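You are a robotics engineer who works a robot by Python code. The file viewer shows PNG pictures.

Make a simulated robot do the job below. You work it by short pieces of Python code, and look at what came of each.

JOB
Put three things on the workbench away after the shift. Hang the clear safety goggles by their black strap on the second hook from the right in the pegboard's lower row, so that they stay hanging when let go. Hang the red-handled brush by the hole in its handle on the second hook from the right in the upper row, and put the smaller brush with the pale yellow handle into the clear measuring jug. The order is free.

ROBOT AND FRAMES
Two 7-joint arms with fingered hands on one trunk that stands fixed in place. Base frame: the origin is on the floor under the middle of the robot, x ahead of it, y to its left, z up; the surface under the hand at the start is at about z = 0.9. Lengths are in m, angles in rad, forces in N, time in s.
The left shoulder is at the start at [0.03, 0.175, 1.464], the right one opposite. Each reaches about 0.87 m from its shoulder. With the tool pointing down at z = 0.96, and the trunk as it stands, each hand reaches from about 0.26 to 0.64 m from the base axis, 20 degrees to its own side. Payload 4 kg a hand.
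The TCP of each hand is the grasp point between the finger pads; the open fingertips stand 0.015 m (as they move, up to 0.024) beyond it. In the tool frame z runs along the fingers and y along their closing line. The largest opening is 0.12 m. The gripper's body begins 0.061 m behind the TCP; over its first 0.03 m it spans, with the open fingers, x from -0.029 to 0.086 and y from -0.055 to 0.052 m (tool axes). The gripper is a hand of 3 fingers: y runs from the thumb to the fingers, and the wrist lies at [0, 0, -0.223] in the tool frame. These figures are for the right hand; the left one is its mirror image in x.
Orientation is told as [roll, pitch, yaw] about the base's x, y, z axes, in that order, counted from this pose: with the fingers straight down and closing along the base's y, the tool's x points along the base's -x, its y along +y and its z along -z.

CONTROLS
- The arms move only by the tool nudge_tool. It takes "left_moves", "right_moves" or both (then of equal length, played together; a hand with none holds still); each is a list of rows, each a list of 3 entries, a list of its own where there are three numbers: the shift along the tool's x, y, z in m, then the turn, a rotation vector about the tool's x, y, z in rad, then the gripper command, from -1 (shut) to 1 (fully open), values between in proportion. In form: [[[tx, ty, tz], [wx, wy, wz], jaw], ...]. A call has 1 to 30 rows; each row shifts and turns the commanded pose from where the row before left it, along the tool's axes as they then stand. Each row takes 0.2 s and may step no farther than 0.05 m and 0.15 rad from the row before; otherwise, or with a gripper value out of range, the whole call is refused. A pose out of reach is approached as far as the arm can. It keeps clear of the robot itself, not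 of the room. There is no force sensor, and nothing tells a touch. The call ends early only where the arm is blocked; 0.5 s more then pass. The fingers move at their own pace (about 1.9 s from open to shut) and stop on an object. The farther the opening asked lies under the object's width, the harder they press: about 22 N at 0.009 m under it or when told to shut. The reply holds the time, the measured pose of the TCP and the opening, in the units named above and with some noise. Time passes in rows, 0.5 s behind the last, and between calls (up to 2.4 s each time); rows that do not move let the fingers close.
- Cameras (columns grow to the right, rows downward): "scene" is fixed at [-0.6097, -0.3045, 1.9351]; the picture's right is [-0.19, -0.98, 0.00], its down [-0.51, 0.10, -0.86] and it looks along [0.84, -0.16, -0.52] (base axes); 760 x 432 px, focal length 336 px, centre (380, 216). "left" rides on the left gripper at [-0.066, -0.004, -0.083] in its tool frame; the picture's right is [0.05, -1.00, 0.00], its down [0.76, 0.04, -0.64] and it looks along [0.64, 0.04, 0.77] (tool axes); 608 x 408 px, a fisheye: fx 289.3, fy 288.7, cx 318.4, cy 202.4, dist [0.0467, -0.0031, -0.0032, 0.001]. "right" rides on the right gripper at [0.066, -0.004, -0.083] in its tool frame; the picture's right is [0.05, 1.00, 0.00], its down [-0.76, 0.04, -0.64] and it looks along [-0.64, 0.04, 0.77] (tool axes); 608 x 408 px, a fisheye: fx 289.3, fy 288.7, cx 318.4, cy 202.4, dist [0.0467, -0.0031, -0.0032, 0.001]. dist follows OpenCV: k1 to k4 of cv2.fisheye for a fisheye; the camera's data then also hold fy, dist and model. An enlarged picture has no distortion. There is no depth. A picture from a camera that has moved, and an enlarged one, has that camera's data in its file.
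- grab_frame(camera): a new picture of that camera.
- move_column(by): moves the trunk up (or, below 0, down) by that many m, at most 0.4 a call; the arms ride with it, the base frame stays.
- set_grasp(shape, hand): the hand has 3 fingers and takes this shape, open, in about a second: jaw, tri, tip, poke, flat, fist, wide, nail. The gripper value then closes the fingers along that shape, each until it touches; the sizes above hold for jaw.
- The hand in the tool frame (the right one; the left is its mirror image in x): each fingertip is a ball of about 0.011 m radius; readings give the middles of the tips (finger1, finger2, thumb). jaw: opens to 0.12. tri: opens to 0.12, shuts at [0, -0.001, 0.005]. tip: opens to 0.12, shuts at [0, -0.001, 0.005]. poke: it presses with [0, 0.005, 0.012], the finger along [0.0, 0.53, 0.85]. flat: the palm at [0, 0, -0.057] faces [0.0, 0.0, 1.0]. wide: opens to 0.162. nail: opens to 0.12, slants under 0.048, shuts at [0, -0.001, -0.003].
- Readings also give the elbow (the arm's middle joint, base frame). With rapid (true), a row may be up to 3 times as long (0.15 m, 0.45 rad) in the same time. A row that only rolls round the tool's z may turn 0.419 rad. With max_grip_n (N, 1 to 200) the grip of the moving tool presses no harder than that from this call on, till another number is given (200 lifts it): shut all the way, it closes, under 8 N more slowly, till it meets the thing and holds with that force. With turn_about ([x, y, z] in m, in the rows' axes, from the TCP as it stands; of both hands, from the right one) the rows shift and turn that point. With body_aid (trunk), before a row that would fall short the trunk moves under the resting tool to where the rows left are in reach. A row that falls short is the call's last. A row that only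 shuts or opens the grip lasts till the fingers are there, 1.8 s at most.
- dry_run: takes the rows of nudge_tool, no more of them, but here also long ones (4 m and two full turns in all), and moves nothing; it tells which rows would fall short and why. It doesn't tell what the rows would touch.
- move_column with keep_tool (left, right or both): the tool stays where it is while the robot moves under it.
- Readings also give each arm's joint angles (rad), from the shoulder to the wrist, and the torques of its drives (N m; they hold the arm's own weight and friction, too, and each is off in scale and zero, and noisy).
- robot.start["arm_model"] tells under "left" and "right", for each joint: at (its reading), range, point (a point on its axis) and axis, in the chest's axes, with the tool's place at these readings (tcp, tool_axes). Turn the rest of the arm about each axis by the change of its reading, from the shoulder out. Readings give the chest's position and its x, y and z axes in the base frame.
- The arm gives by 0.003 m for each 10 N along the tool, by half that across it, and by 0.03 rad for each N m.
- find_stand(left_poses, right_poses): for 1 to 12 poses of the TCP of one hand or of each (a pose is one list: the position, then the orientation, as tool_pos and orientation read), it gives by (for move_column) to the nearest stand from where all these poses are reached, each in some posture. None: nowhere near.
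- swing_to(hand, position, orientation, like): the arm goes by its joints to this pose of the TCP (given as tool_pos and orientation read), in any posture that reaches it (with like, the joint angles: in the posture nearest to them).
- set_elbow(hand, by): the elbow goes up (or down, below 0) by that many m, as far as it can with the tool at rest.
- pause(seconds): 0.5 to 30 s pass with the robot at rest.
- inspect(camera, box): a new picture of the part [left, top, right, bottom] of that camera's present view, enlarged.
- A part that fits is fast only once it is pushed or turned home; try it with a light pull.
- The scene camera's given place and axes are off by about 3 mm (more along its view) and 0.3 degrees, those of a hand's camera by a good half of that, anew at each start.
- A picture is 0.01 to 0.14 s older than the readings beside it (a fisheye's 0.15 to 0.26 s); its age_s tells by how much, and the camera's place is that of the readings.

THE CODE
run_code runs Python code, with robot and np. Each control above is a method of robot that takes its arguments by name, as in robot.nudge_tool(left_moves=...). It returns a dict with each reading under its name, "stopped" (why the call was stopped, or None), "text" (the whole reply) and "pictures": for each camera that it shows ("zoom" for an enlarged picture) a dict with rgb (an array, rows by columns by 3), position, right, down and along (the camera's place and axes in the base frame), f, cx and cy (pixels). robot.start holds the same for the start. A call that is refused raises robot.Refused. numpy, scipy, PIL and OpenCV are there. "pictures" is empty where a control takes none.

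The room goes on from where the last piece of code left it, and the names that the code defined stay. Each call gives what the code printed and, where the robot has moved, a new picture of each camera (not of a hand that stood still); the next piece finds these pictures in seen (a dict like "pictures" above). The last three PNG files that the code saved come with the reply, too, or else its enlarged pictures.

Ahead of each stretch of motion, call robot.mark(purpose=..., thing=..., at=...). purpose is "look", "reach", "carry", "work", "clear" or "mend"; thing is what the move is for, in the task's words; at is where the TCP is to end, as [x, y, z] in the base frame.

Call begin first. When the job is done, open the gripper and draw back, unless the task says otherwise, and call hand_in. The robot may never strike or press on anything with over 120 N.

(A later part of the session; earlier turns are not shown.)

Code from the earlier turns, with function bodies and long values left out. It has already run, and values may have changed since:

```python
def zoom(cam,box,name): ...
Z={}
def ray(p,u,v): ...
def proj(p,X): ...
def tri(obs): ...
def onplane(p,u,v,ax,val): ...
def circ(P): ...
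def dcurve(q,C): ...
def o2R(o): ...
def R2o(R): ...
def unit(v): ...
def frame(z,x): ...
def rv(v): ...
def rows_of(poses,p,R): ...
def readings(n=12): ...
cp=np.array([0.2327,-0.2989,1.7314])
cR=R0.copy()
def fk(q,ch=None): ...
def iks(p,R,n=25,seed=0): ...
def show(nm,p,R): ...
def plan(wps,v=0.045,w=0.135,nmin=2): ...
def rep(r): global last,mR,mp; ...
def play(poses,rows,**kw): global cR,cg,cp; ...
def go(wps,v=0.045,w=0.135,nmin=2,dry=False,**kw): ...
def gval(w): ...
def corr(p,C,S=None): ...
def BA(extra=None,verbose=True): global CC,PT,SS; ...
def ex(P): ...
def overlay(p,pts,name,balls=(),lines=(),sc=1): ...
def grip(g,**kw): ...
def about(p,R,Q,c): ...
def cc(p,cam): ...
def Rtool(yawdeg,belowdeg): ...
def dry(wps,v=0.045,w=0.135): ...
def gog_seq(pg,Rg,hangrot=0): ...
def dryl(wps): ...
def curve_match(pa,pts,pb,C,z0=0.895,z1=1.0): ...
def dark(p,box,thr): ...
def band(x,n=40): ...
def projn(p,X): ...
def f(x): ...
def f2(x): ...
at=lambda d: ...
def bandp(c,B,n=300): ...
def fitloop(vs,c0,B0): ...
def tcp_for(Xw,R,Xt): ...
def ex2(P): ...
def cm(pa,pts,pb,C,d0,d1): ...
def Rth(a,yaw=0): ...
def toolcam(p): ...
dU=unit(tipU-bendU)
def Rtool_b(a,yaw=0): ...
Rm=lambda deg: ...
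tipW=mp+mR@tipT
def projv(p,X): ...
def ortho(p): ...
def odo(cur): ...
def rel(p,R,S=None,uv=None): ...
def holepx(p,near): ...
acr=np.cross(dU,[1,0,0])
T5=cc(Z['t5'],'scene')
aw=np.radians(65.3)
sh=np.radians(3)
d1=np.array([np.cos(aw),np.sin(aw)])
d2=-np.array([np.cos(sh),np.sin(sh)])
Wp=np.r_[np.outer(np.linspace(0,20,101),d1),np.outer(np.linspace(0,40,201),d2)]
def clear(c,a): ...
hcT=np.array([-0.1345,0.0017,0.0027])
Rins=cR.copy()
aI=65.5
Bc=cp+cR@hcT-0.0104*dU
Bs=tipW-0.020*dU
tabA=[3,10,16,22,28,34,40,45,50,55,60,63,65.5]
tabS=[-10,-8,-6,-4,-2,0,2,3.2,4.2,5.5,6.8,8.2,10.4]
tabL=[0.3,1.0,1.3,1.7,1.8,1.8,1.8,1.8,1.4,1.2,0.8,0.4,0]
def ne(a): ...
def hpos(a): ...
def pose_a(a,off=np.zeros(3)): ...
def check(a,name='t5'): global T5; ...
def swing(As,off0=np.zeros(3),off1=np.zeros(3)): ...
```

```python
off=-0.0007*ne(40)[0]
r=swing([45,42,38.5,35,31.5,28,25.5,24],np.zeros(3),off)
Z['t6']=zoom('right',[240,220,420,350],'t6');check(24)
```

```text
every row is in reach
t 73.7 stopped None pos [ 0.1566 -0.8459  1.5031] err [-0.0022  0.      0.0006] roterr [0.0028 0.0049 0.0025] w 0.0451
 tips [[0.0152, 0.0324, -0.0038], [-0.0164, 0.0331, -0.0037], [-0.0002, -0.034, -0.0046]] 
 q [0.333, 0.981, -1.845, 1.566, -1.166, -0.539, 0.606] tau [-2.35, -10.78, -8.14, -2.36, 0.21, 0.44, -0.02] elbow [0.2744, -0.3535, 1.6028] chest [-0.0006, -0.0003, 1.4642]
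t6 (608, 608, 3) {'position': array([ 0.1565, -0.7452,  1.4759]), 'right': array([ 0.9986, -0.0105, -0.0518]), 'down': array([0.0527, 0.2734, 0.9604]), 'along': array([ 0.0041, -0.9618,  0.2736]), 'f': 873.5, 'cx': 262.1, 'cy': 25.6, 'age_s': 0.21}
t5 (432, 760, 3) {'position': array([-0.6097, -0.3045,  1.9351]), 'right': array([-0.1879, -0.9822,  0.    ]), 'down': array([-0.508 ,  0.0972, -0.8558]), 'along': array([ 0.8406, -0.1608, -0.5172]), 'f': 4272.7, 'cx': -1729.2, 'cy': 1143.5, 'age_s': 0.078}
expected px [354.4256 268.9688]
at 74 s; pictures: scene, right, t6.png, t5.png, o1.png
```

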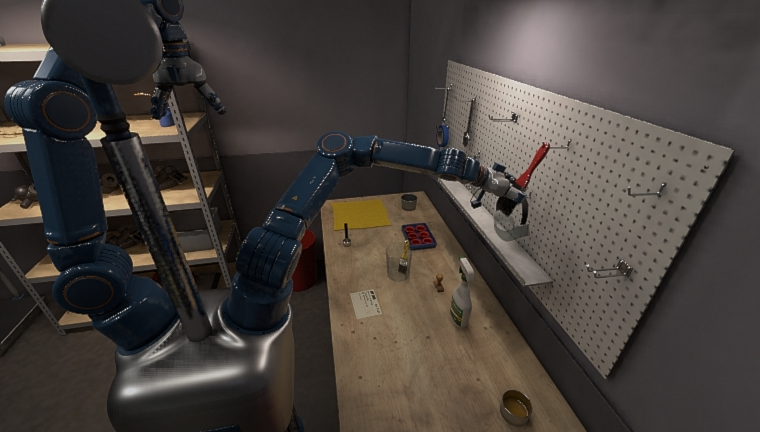

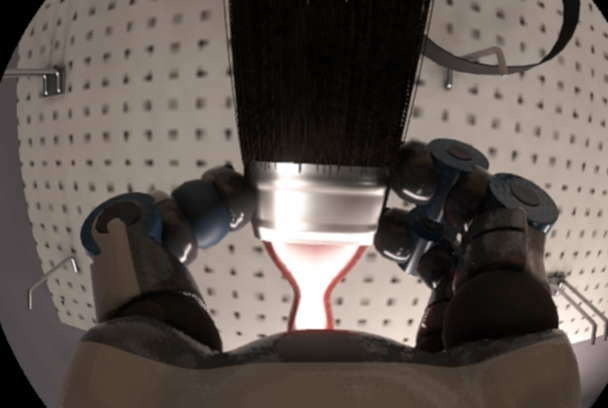

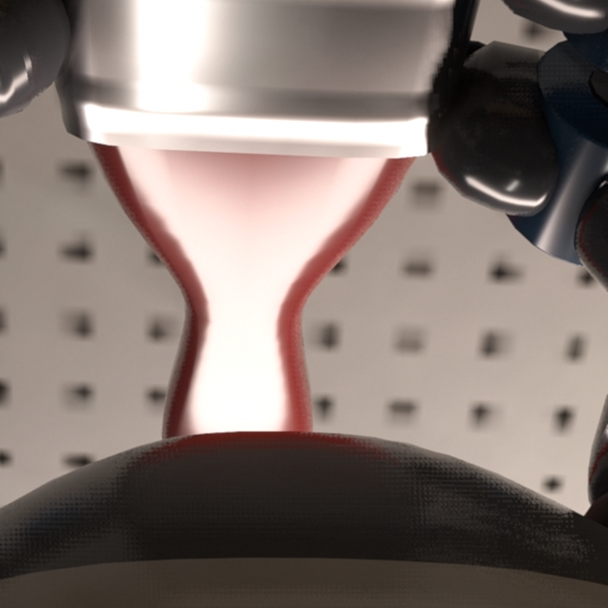

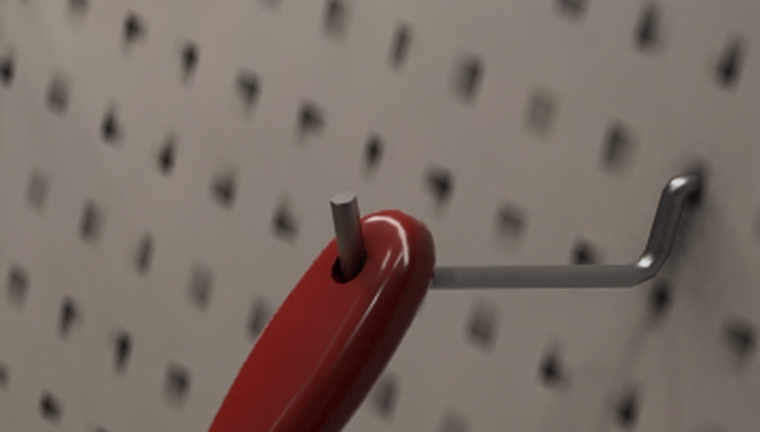

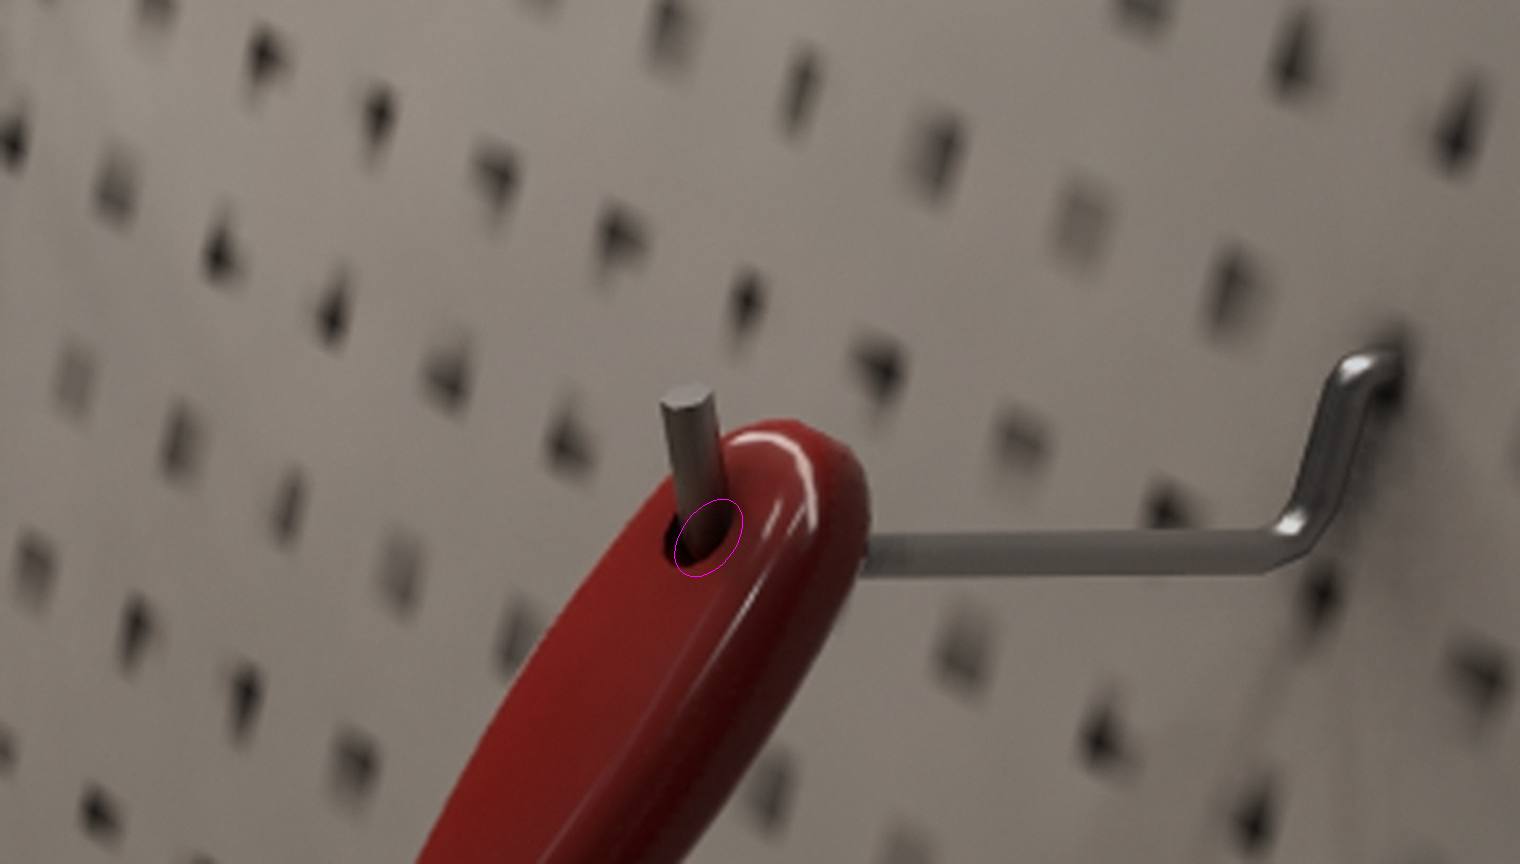

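```python
off1=off+np.array([0.0005,-0.0015,-0.0007])
As=[23,20,16.5,13,9.5,6,3.5,3]
poses=[pose_a(a,off+(off1-off)*min(1,(i+1)/2)) for i,a in enumerate(As)]
shank=np.array([0,-np.cos(sh),-np.sin(sh)])
pl,Rl,_=poses[-1]
poses[-1]=(pl+0.002*shank,Rl,-1);poses.append((pl+0.004*shank,Rl,-1))
rows=rows_of(poses,cp,cR);d=robot.dry_run(right_moves=rows+[[[0,0,0.02],[0,0,0],-1]])['text'];print(d.split('\n')[0])
if 'every row' in d:r=play(poses,rows)
Z['t6']=zoom('right',[240,220,420,350],'t6');check(3)
```

```text
every row is in reach
t 75.7 stopped None pos [ 0.1589 -0.9067  1.4877] err [-0.0004 -0.0016 -0.0011] roterr [-0.0018  0.0059  0.0014] w 0.0451
 tips [[0.0152, 0.0324, -0.0038], [-0.0151, 0.0328, -0.0044], [0.0, -0.0352, -0.0052]] 
 q [0.592, 1.36, -1.958, 1.443, -0.297, -0.49, 0.321] tau [-3.06, -15.74, -11.03, 0.7, 0.63, 0.53, -0.05] elbow [0.2751, -0.3998, 1.4685] chest [-0.0006, -0.0003, 1.4642]
t6 (608, 608, 3) {'position': array([ 0.1576, -0.821 ,  1.4268]), 'right': array([ 0.9986, -0.0266, -0.0456]), 'down': array([0.0525, 0.6022, 0.7965]), 'along': array([ 0.0063, -0.7979,  0.6029]), 'f': 873.5, 'cx': 262.1, 'cy': 25.6, 'age_s': 0.219}
t5 (432, 760, 3) {'position': array([-0.6097, -0.3045,  1.9351]), 'right': array([-0.1879, -0.9822,  0.    ]), 'down': array([-0.508 ,  0.0972, -0.8558]), 'along': array([ 0.8406, -0.1608, -0.5172]), 'f': 4272.7, 'cx': -1729.2, 'cy': 1143.5, 'age_s': 0.086}
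expected px [376.1125 278.4882]
at 76 s; pictures: scene, right, t6.png, t5.png, o1.png
```

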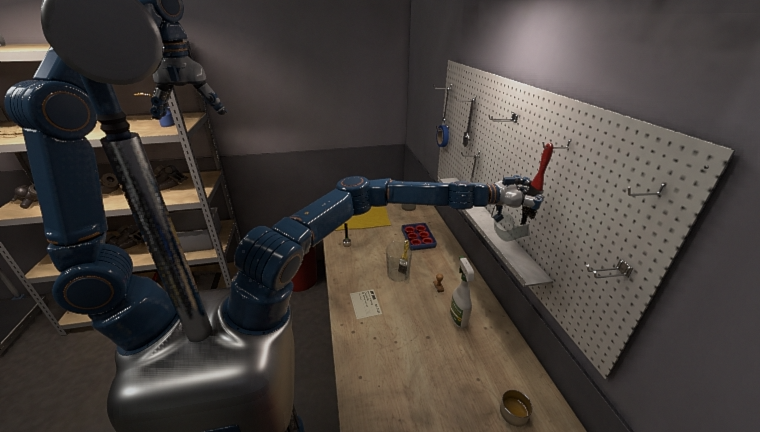

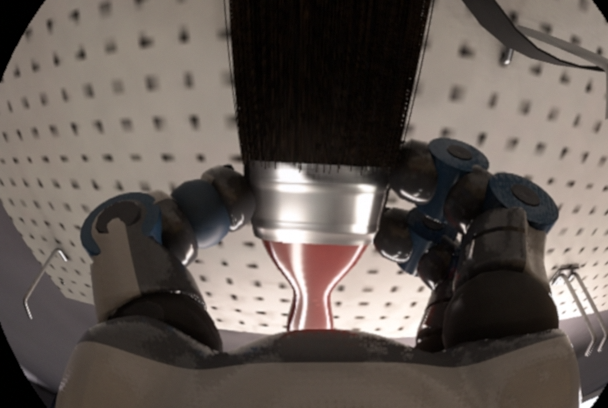

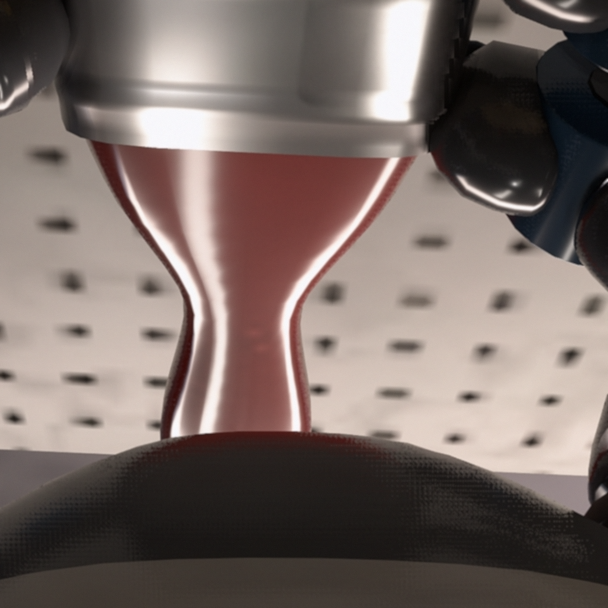

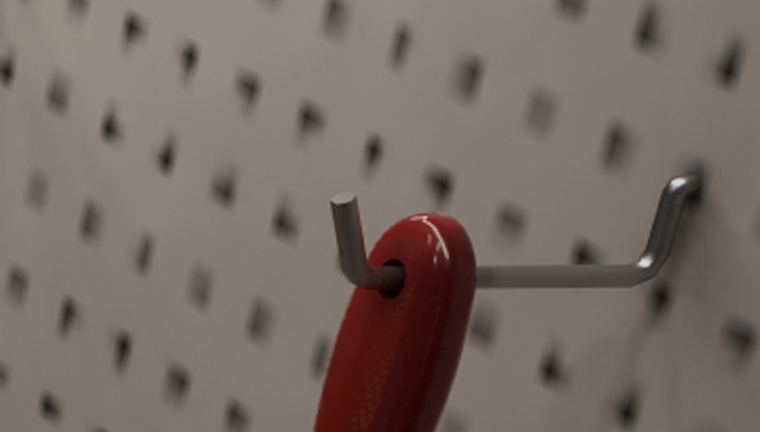

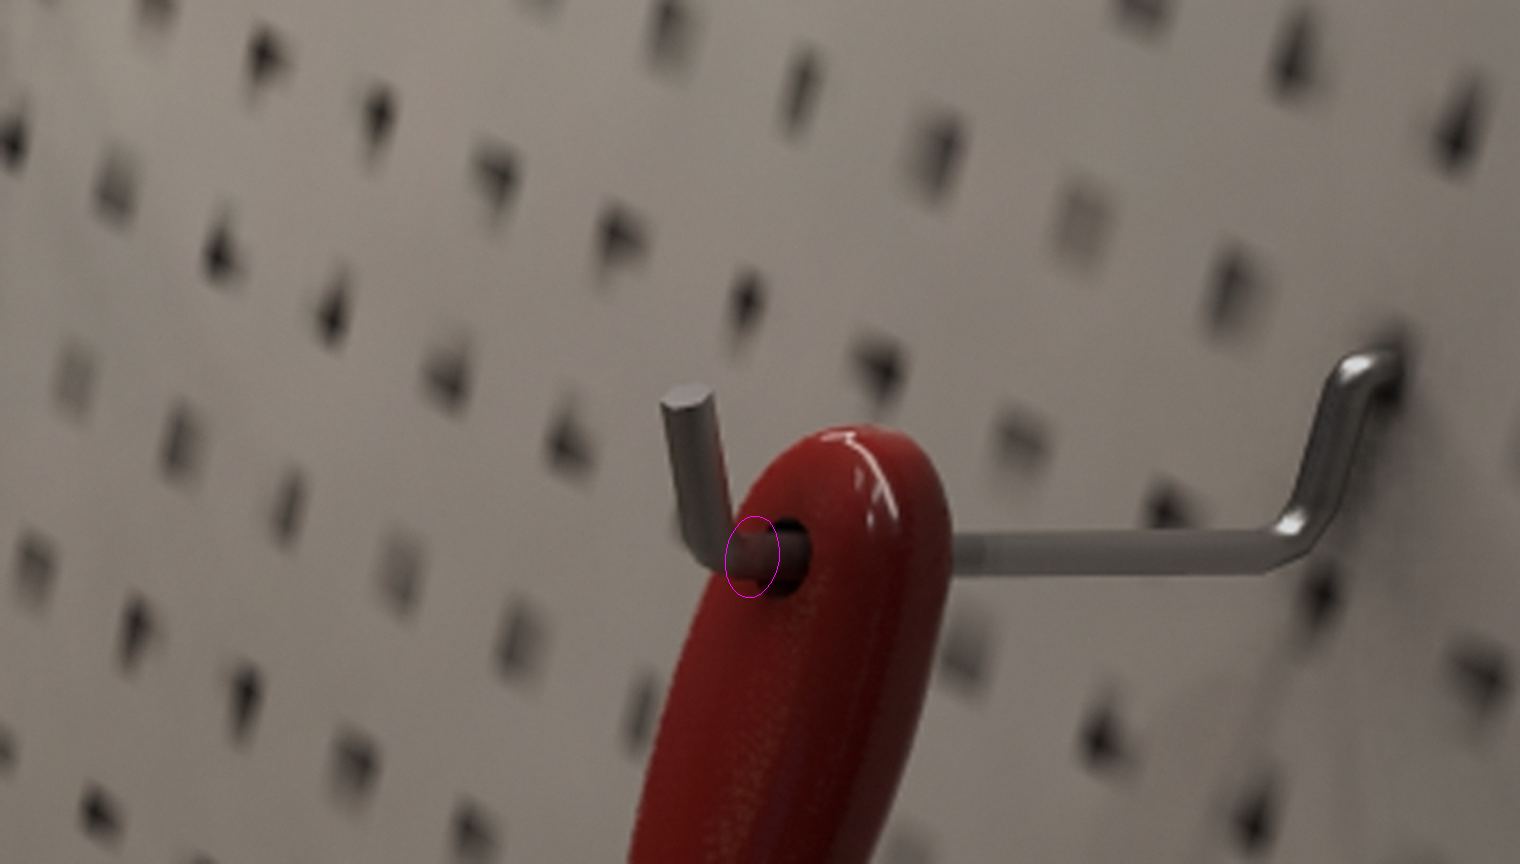

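```python
hc=cp+cR@hcT+0.016*shank+[0,0,-0.0007];Rf=rv([-np.radians(2),0,0])@cR
r=go([(hc-Rf@hcT,Rf,-1)],v=0.006)
check(3)
robot.mark(purpose='clear',thing='red-handled brush',at=[0.16,-0.76,1.49])
r=grip(gval(0.075))
r=go([(cp+[0,0.16,0.0],cR,gval(0.12))],v=0.03)
Z['e1']=zoom('scene',[480,130,590,250],'e1')
Z['e2']=zoom('scene',[524,126,578,166],'e2')
```

```text
4 rows; every row is in reach
t 77.1 stopped None pos [ 0.1581 -0.9263  1.4892] err [-0.0012 -0.0005  0.0022] roterr [ 0.0054  0.003  -0.004 ] w 0.0448
 tips [[0.0166, 0.0318, -0.0041], [-0.0151, 0.0328, -0.0044], [0.0, -0.0352, -0.0052]] 
 q [0.658, 1.372, -1.96, 1.34, -0.243, -0.438, 0.319] tau [-2.74, -15.56, -9.57, 0.64, 0.38, 0.56, -0.05] elbow [0.266, -0.412, 1.4644] chest [-0.0007, -0.0001, 1.4642]
t5 (432, 760, 3) {'position': array([-0.6097, -0.3045,  1.9351]), 'right': array([-0.1879, -0.9822,  0.    ]), 'down': array([-0.508 ,  0.0972, -0.8558]), 'along': array([ 0.8406, -0.1608, -0.5172]), 'f': 4272.7, 'cx': -1729.2, 'cy': 1143.5, 'age_s': 0.081}
expected px [376.1125 278.4882]
t 78.7 stopped None pos [ 0.1583 -0.9266  1.4888] err [-0.001  -0.0008  0.0018] roterr [0.0047 0.0038 0.002 ] w 0.0744
 tips [[0.0157, 0.0471, 0.0039], [-0.015, 0.0485, 0.0049], [-0.0003, -0.0499, 0.0033]] 
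 q [0.658, 1.37, -1.96, 1.34, -0.243, -0.438, 0.319] tau [-2.66, -16.12, -10.25, 0.94, 0.47, 0.61, -0.06] elbow [0.266, -0.412, 1.4644] chest [-0.0007, -0.0003, 1.4642]
7 rows; every row is in reach
t 80.6 stopped None pos [ 0.1584 -0.7669  1.4867] err [-0.0009 -0.0011 -0.0003] roterr [ 0.0059  0.0039 -0.001 ] w 0.1192
 tips [[0.015, 0.0716, 0.005], [-0.0148, 0.0706, 0.0048], [-0.0008, -0.0715, 0.0035]] 
 q [0.267, 1.545, -2.046, 2.051, -0.215, -0.726, 0.271] tau [-2.98, -11.88, -10.38, 0.23, 0.83, 0.47, -0.08] elbow [0.3416, -0.2959, 1.4501] chest [0.0007, -0.0003, 1.4623]
e1 (432, 760, 3) {'position': array([-0.6097, -0.3045,  1.9351]), 'right': array([-0.1879, -0.9822,  0.    ]), 'down': array([-0.508 ,  0.0972, -0.8558]), 'along': array([ 0.8406, -0.1608, -0.5172]), 'f': 1210.6, 'cx': -178.0, 'cy': 309.6, 'age_s': 0.084}
e2 (432, 760, 3) {'position': array([-0.6097, -0.3045,  1.9351]), 'right': array([-0.1879, -0.9822,  0.    ]), 'down': array([-0.508 ,  0.0972, -0.8558]), 'along': array([ 0.8406, -0.1608, -0.5172]), 'f': 3631.8, 'cx': -1466.8, 'cy': 972.0, 'age_s': 0.084}
at 81 s; pictures: scene, right, o1.png, e1.png, e2.png
```

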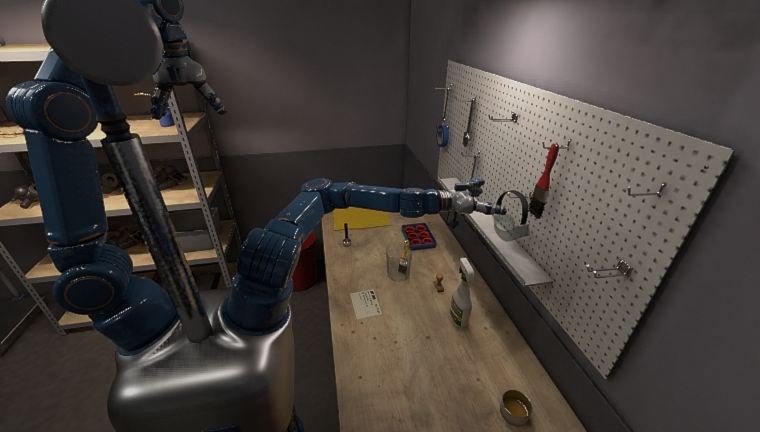

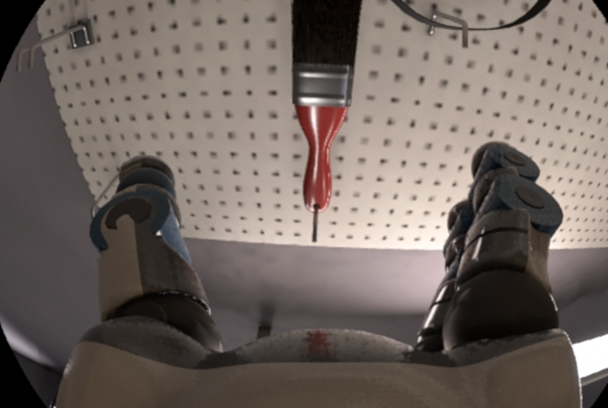

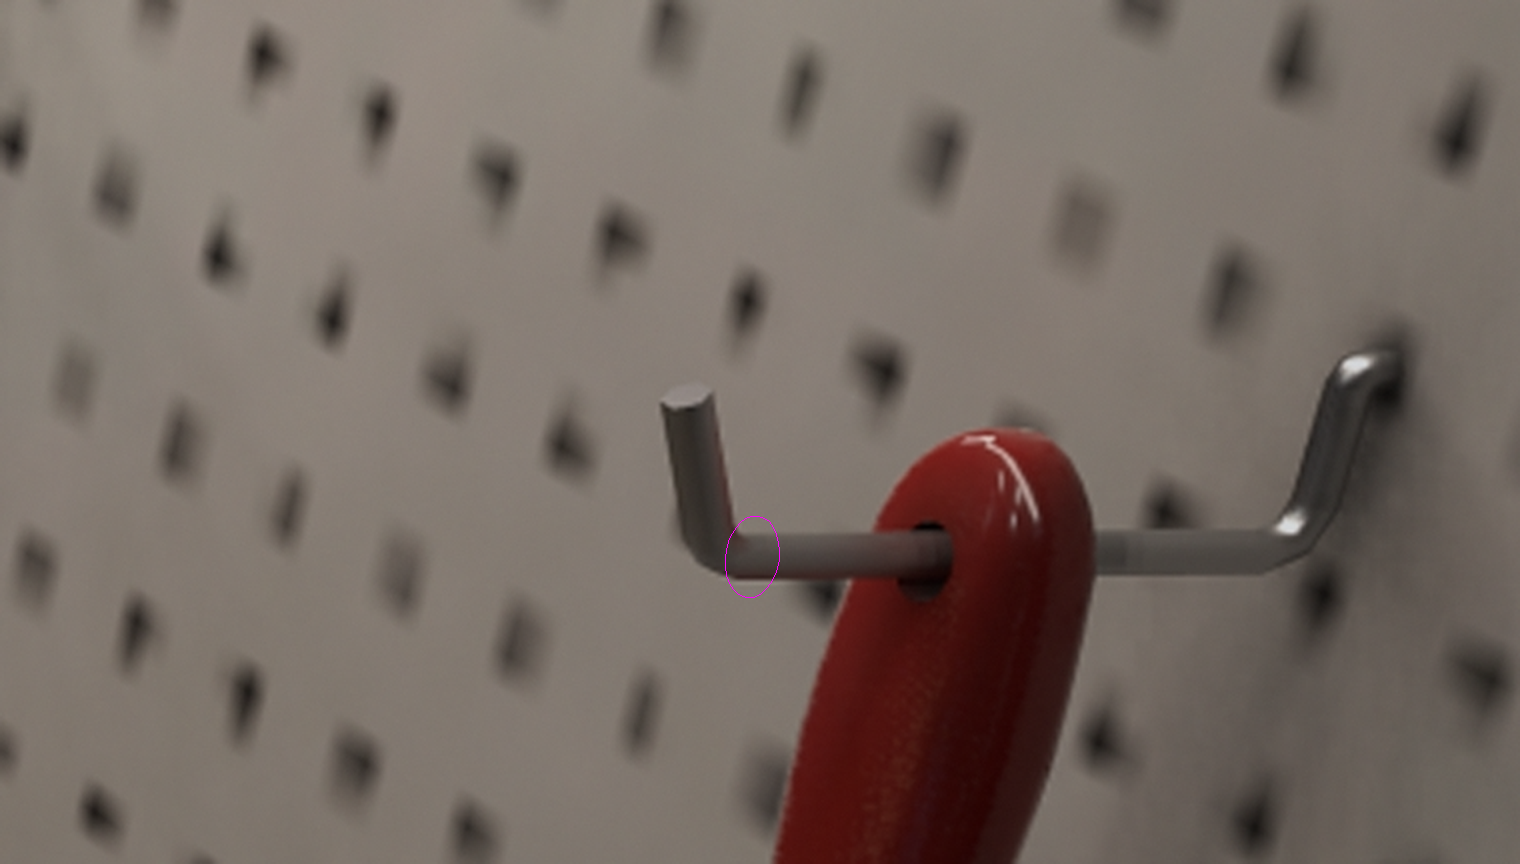

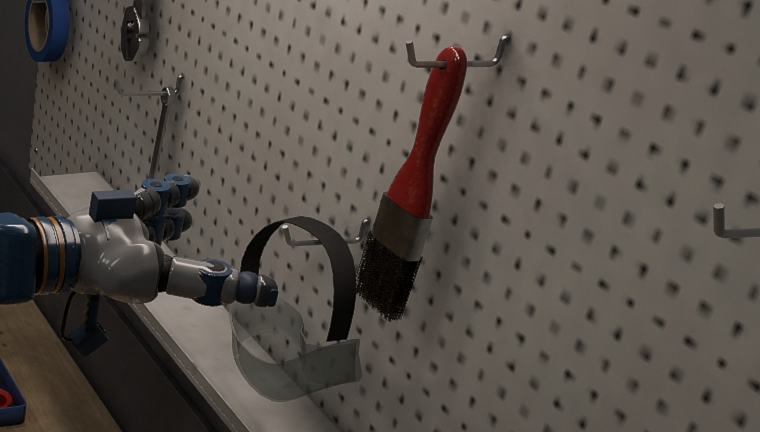

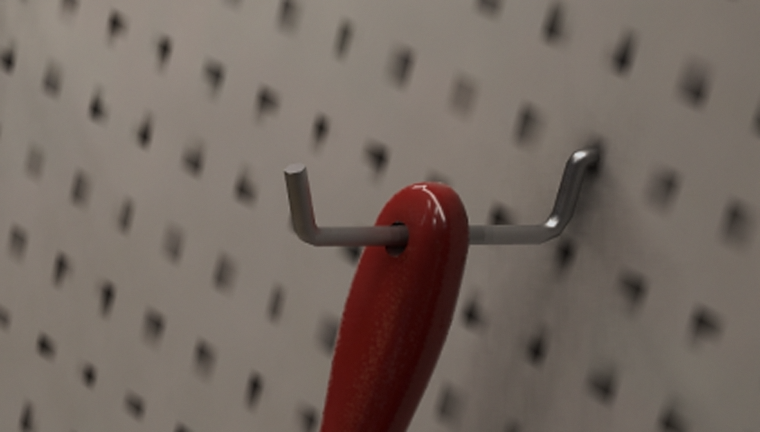

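```python
r=robot.pause(seconds=2)
Z['f1']=zoom('scene',[310,220,560,432],'f1')
Z['f2']=zoom('scene',[420,50,740,300],'f2')
Z['f3']=zoom('scene',[345,225,455,295],'f3')
```

```text
f1 (432, 760, 3) {'position': array([-0.6097, -0.3045,  1.9351]), 'right': array([-0.1879, -0.9822,  0.    ]), 'down': array([-0.508 ,  0.0972, -0.8558]), 'along': array([ 0.8406, -0.1608, -0.5172]), 'f': 685.2, 'cx': 267.9, 'cy': -8.2, 'age_s': 0.076}
f2 (432, 760, 3) {'position': array([-0.6097, -0.3045,  1.9351]), 'right': array([-0.1879, -0.9822,  0.    ]), 'down': array([-0.508 ,  0.0972, -0.8558]), 'along': array([ 0.8406, -0.1608, -0.5172]), 'f': 581.1, 'cx': 103.4, 'cy': 286.8, 'age_s': 0.076}
f3 (432, 760, 3) {'position': array([-0.6097, -0.3045,  1.9351]), 'right': array([-0.1879, -0.9822,  0.    ]), 'down': array([-0.508 ,  0.0972, -0.8558]), 'along': array([ 0.8406, -0.1608, -0.5172]), 'f': 2075.3, 'cx': 256.6, 'cy': -55.5, 'age_s': 0.076}
at 83 s; pictures: scene, f1.png, f2.png, f3.png
```

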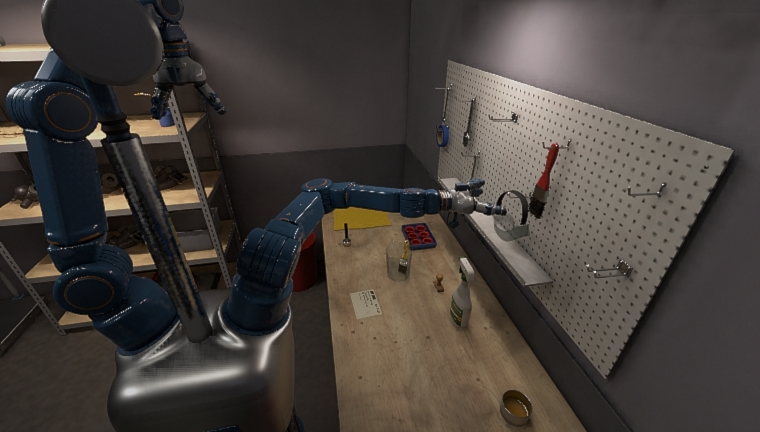

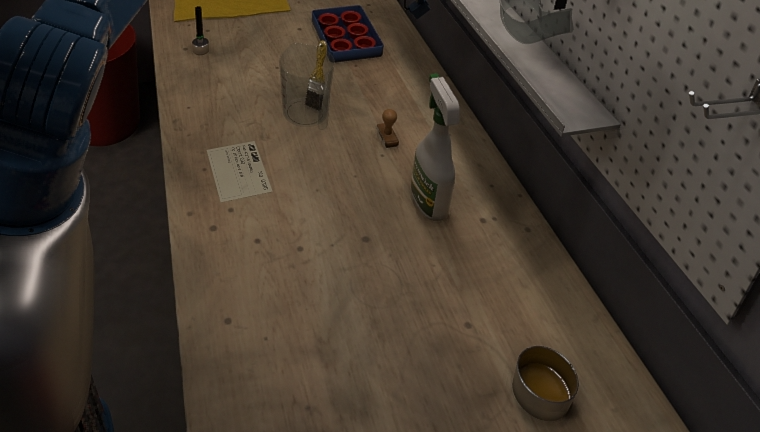

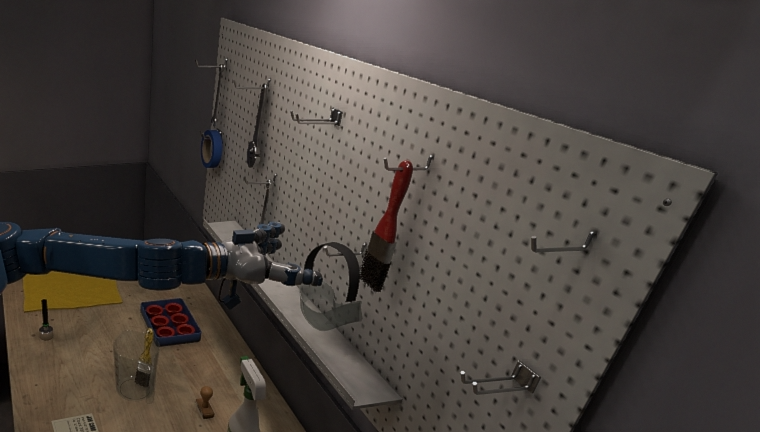

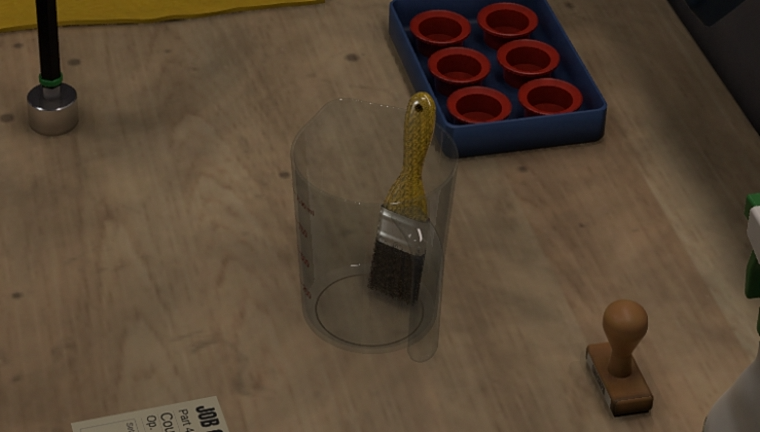

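Request:
hand_in()

```text
Handed in.
```

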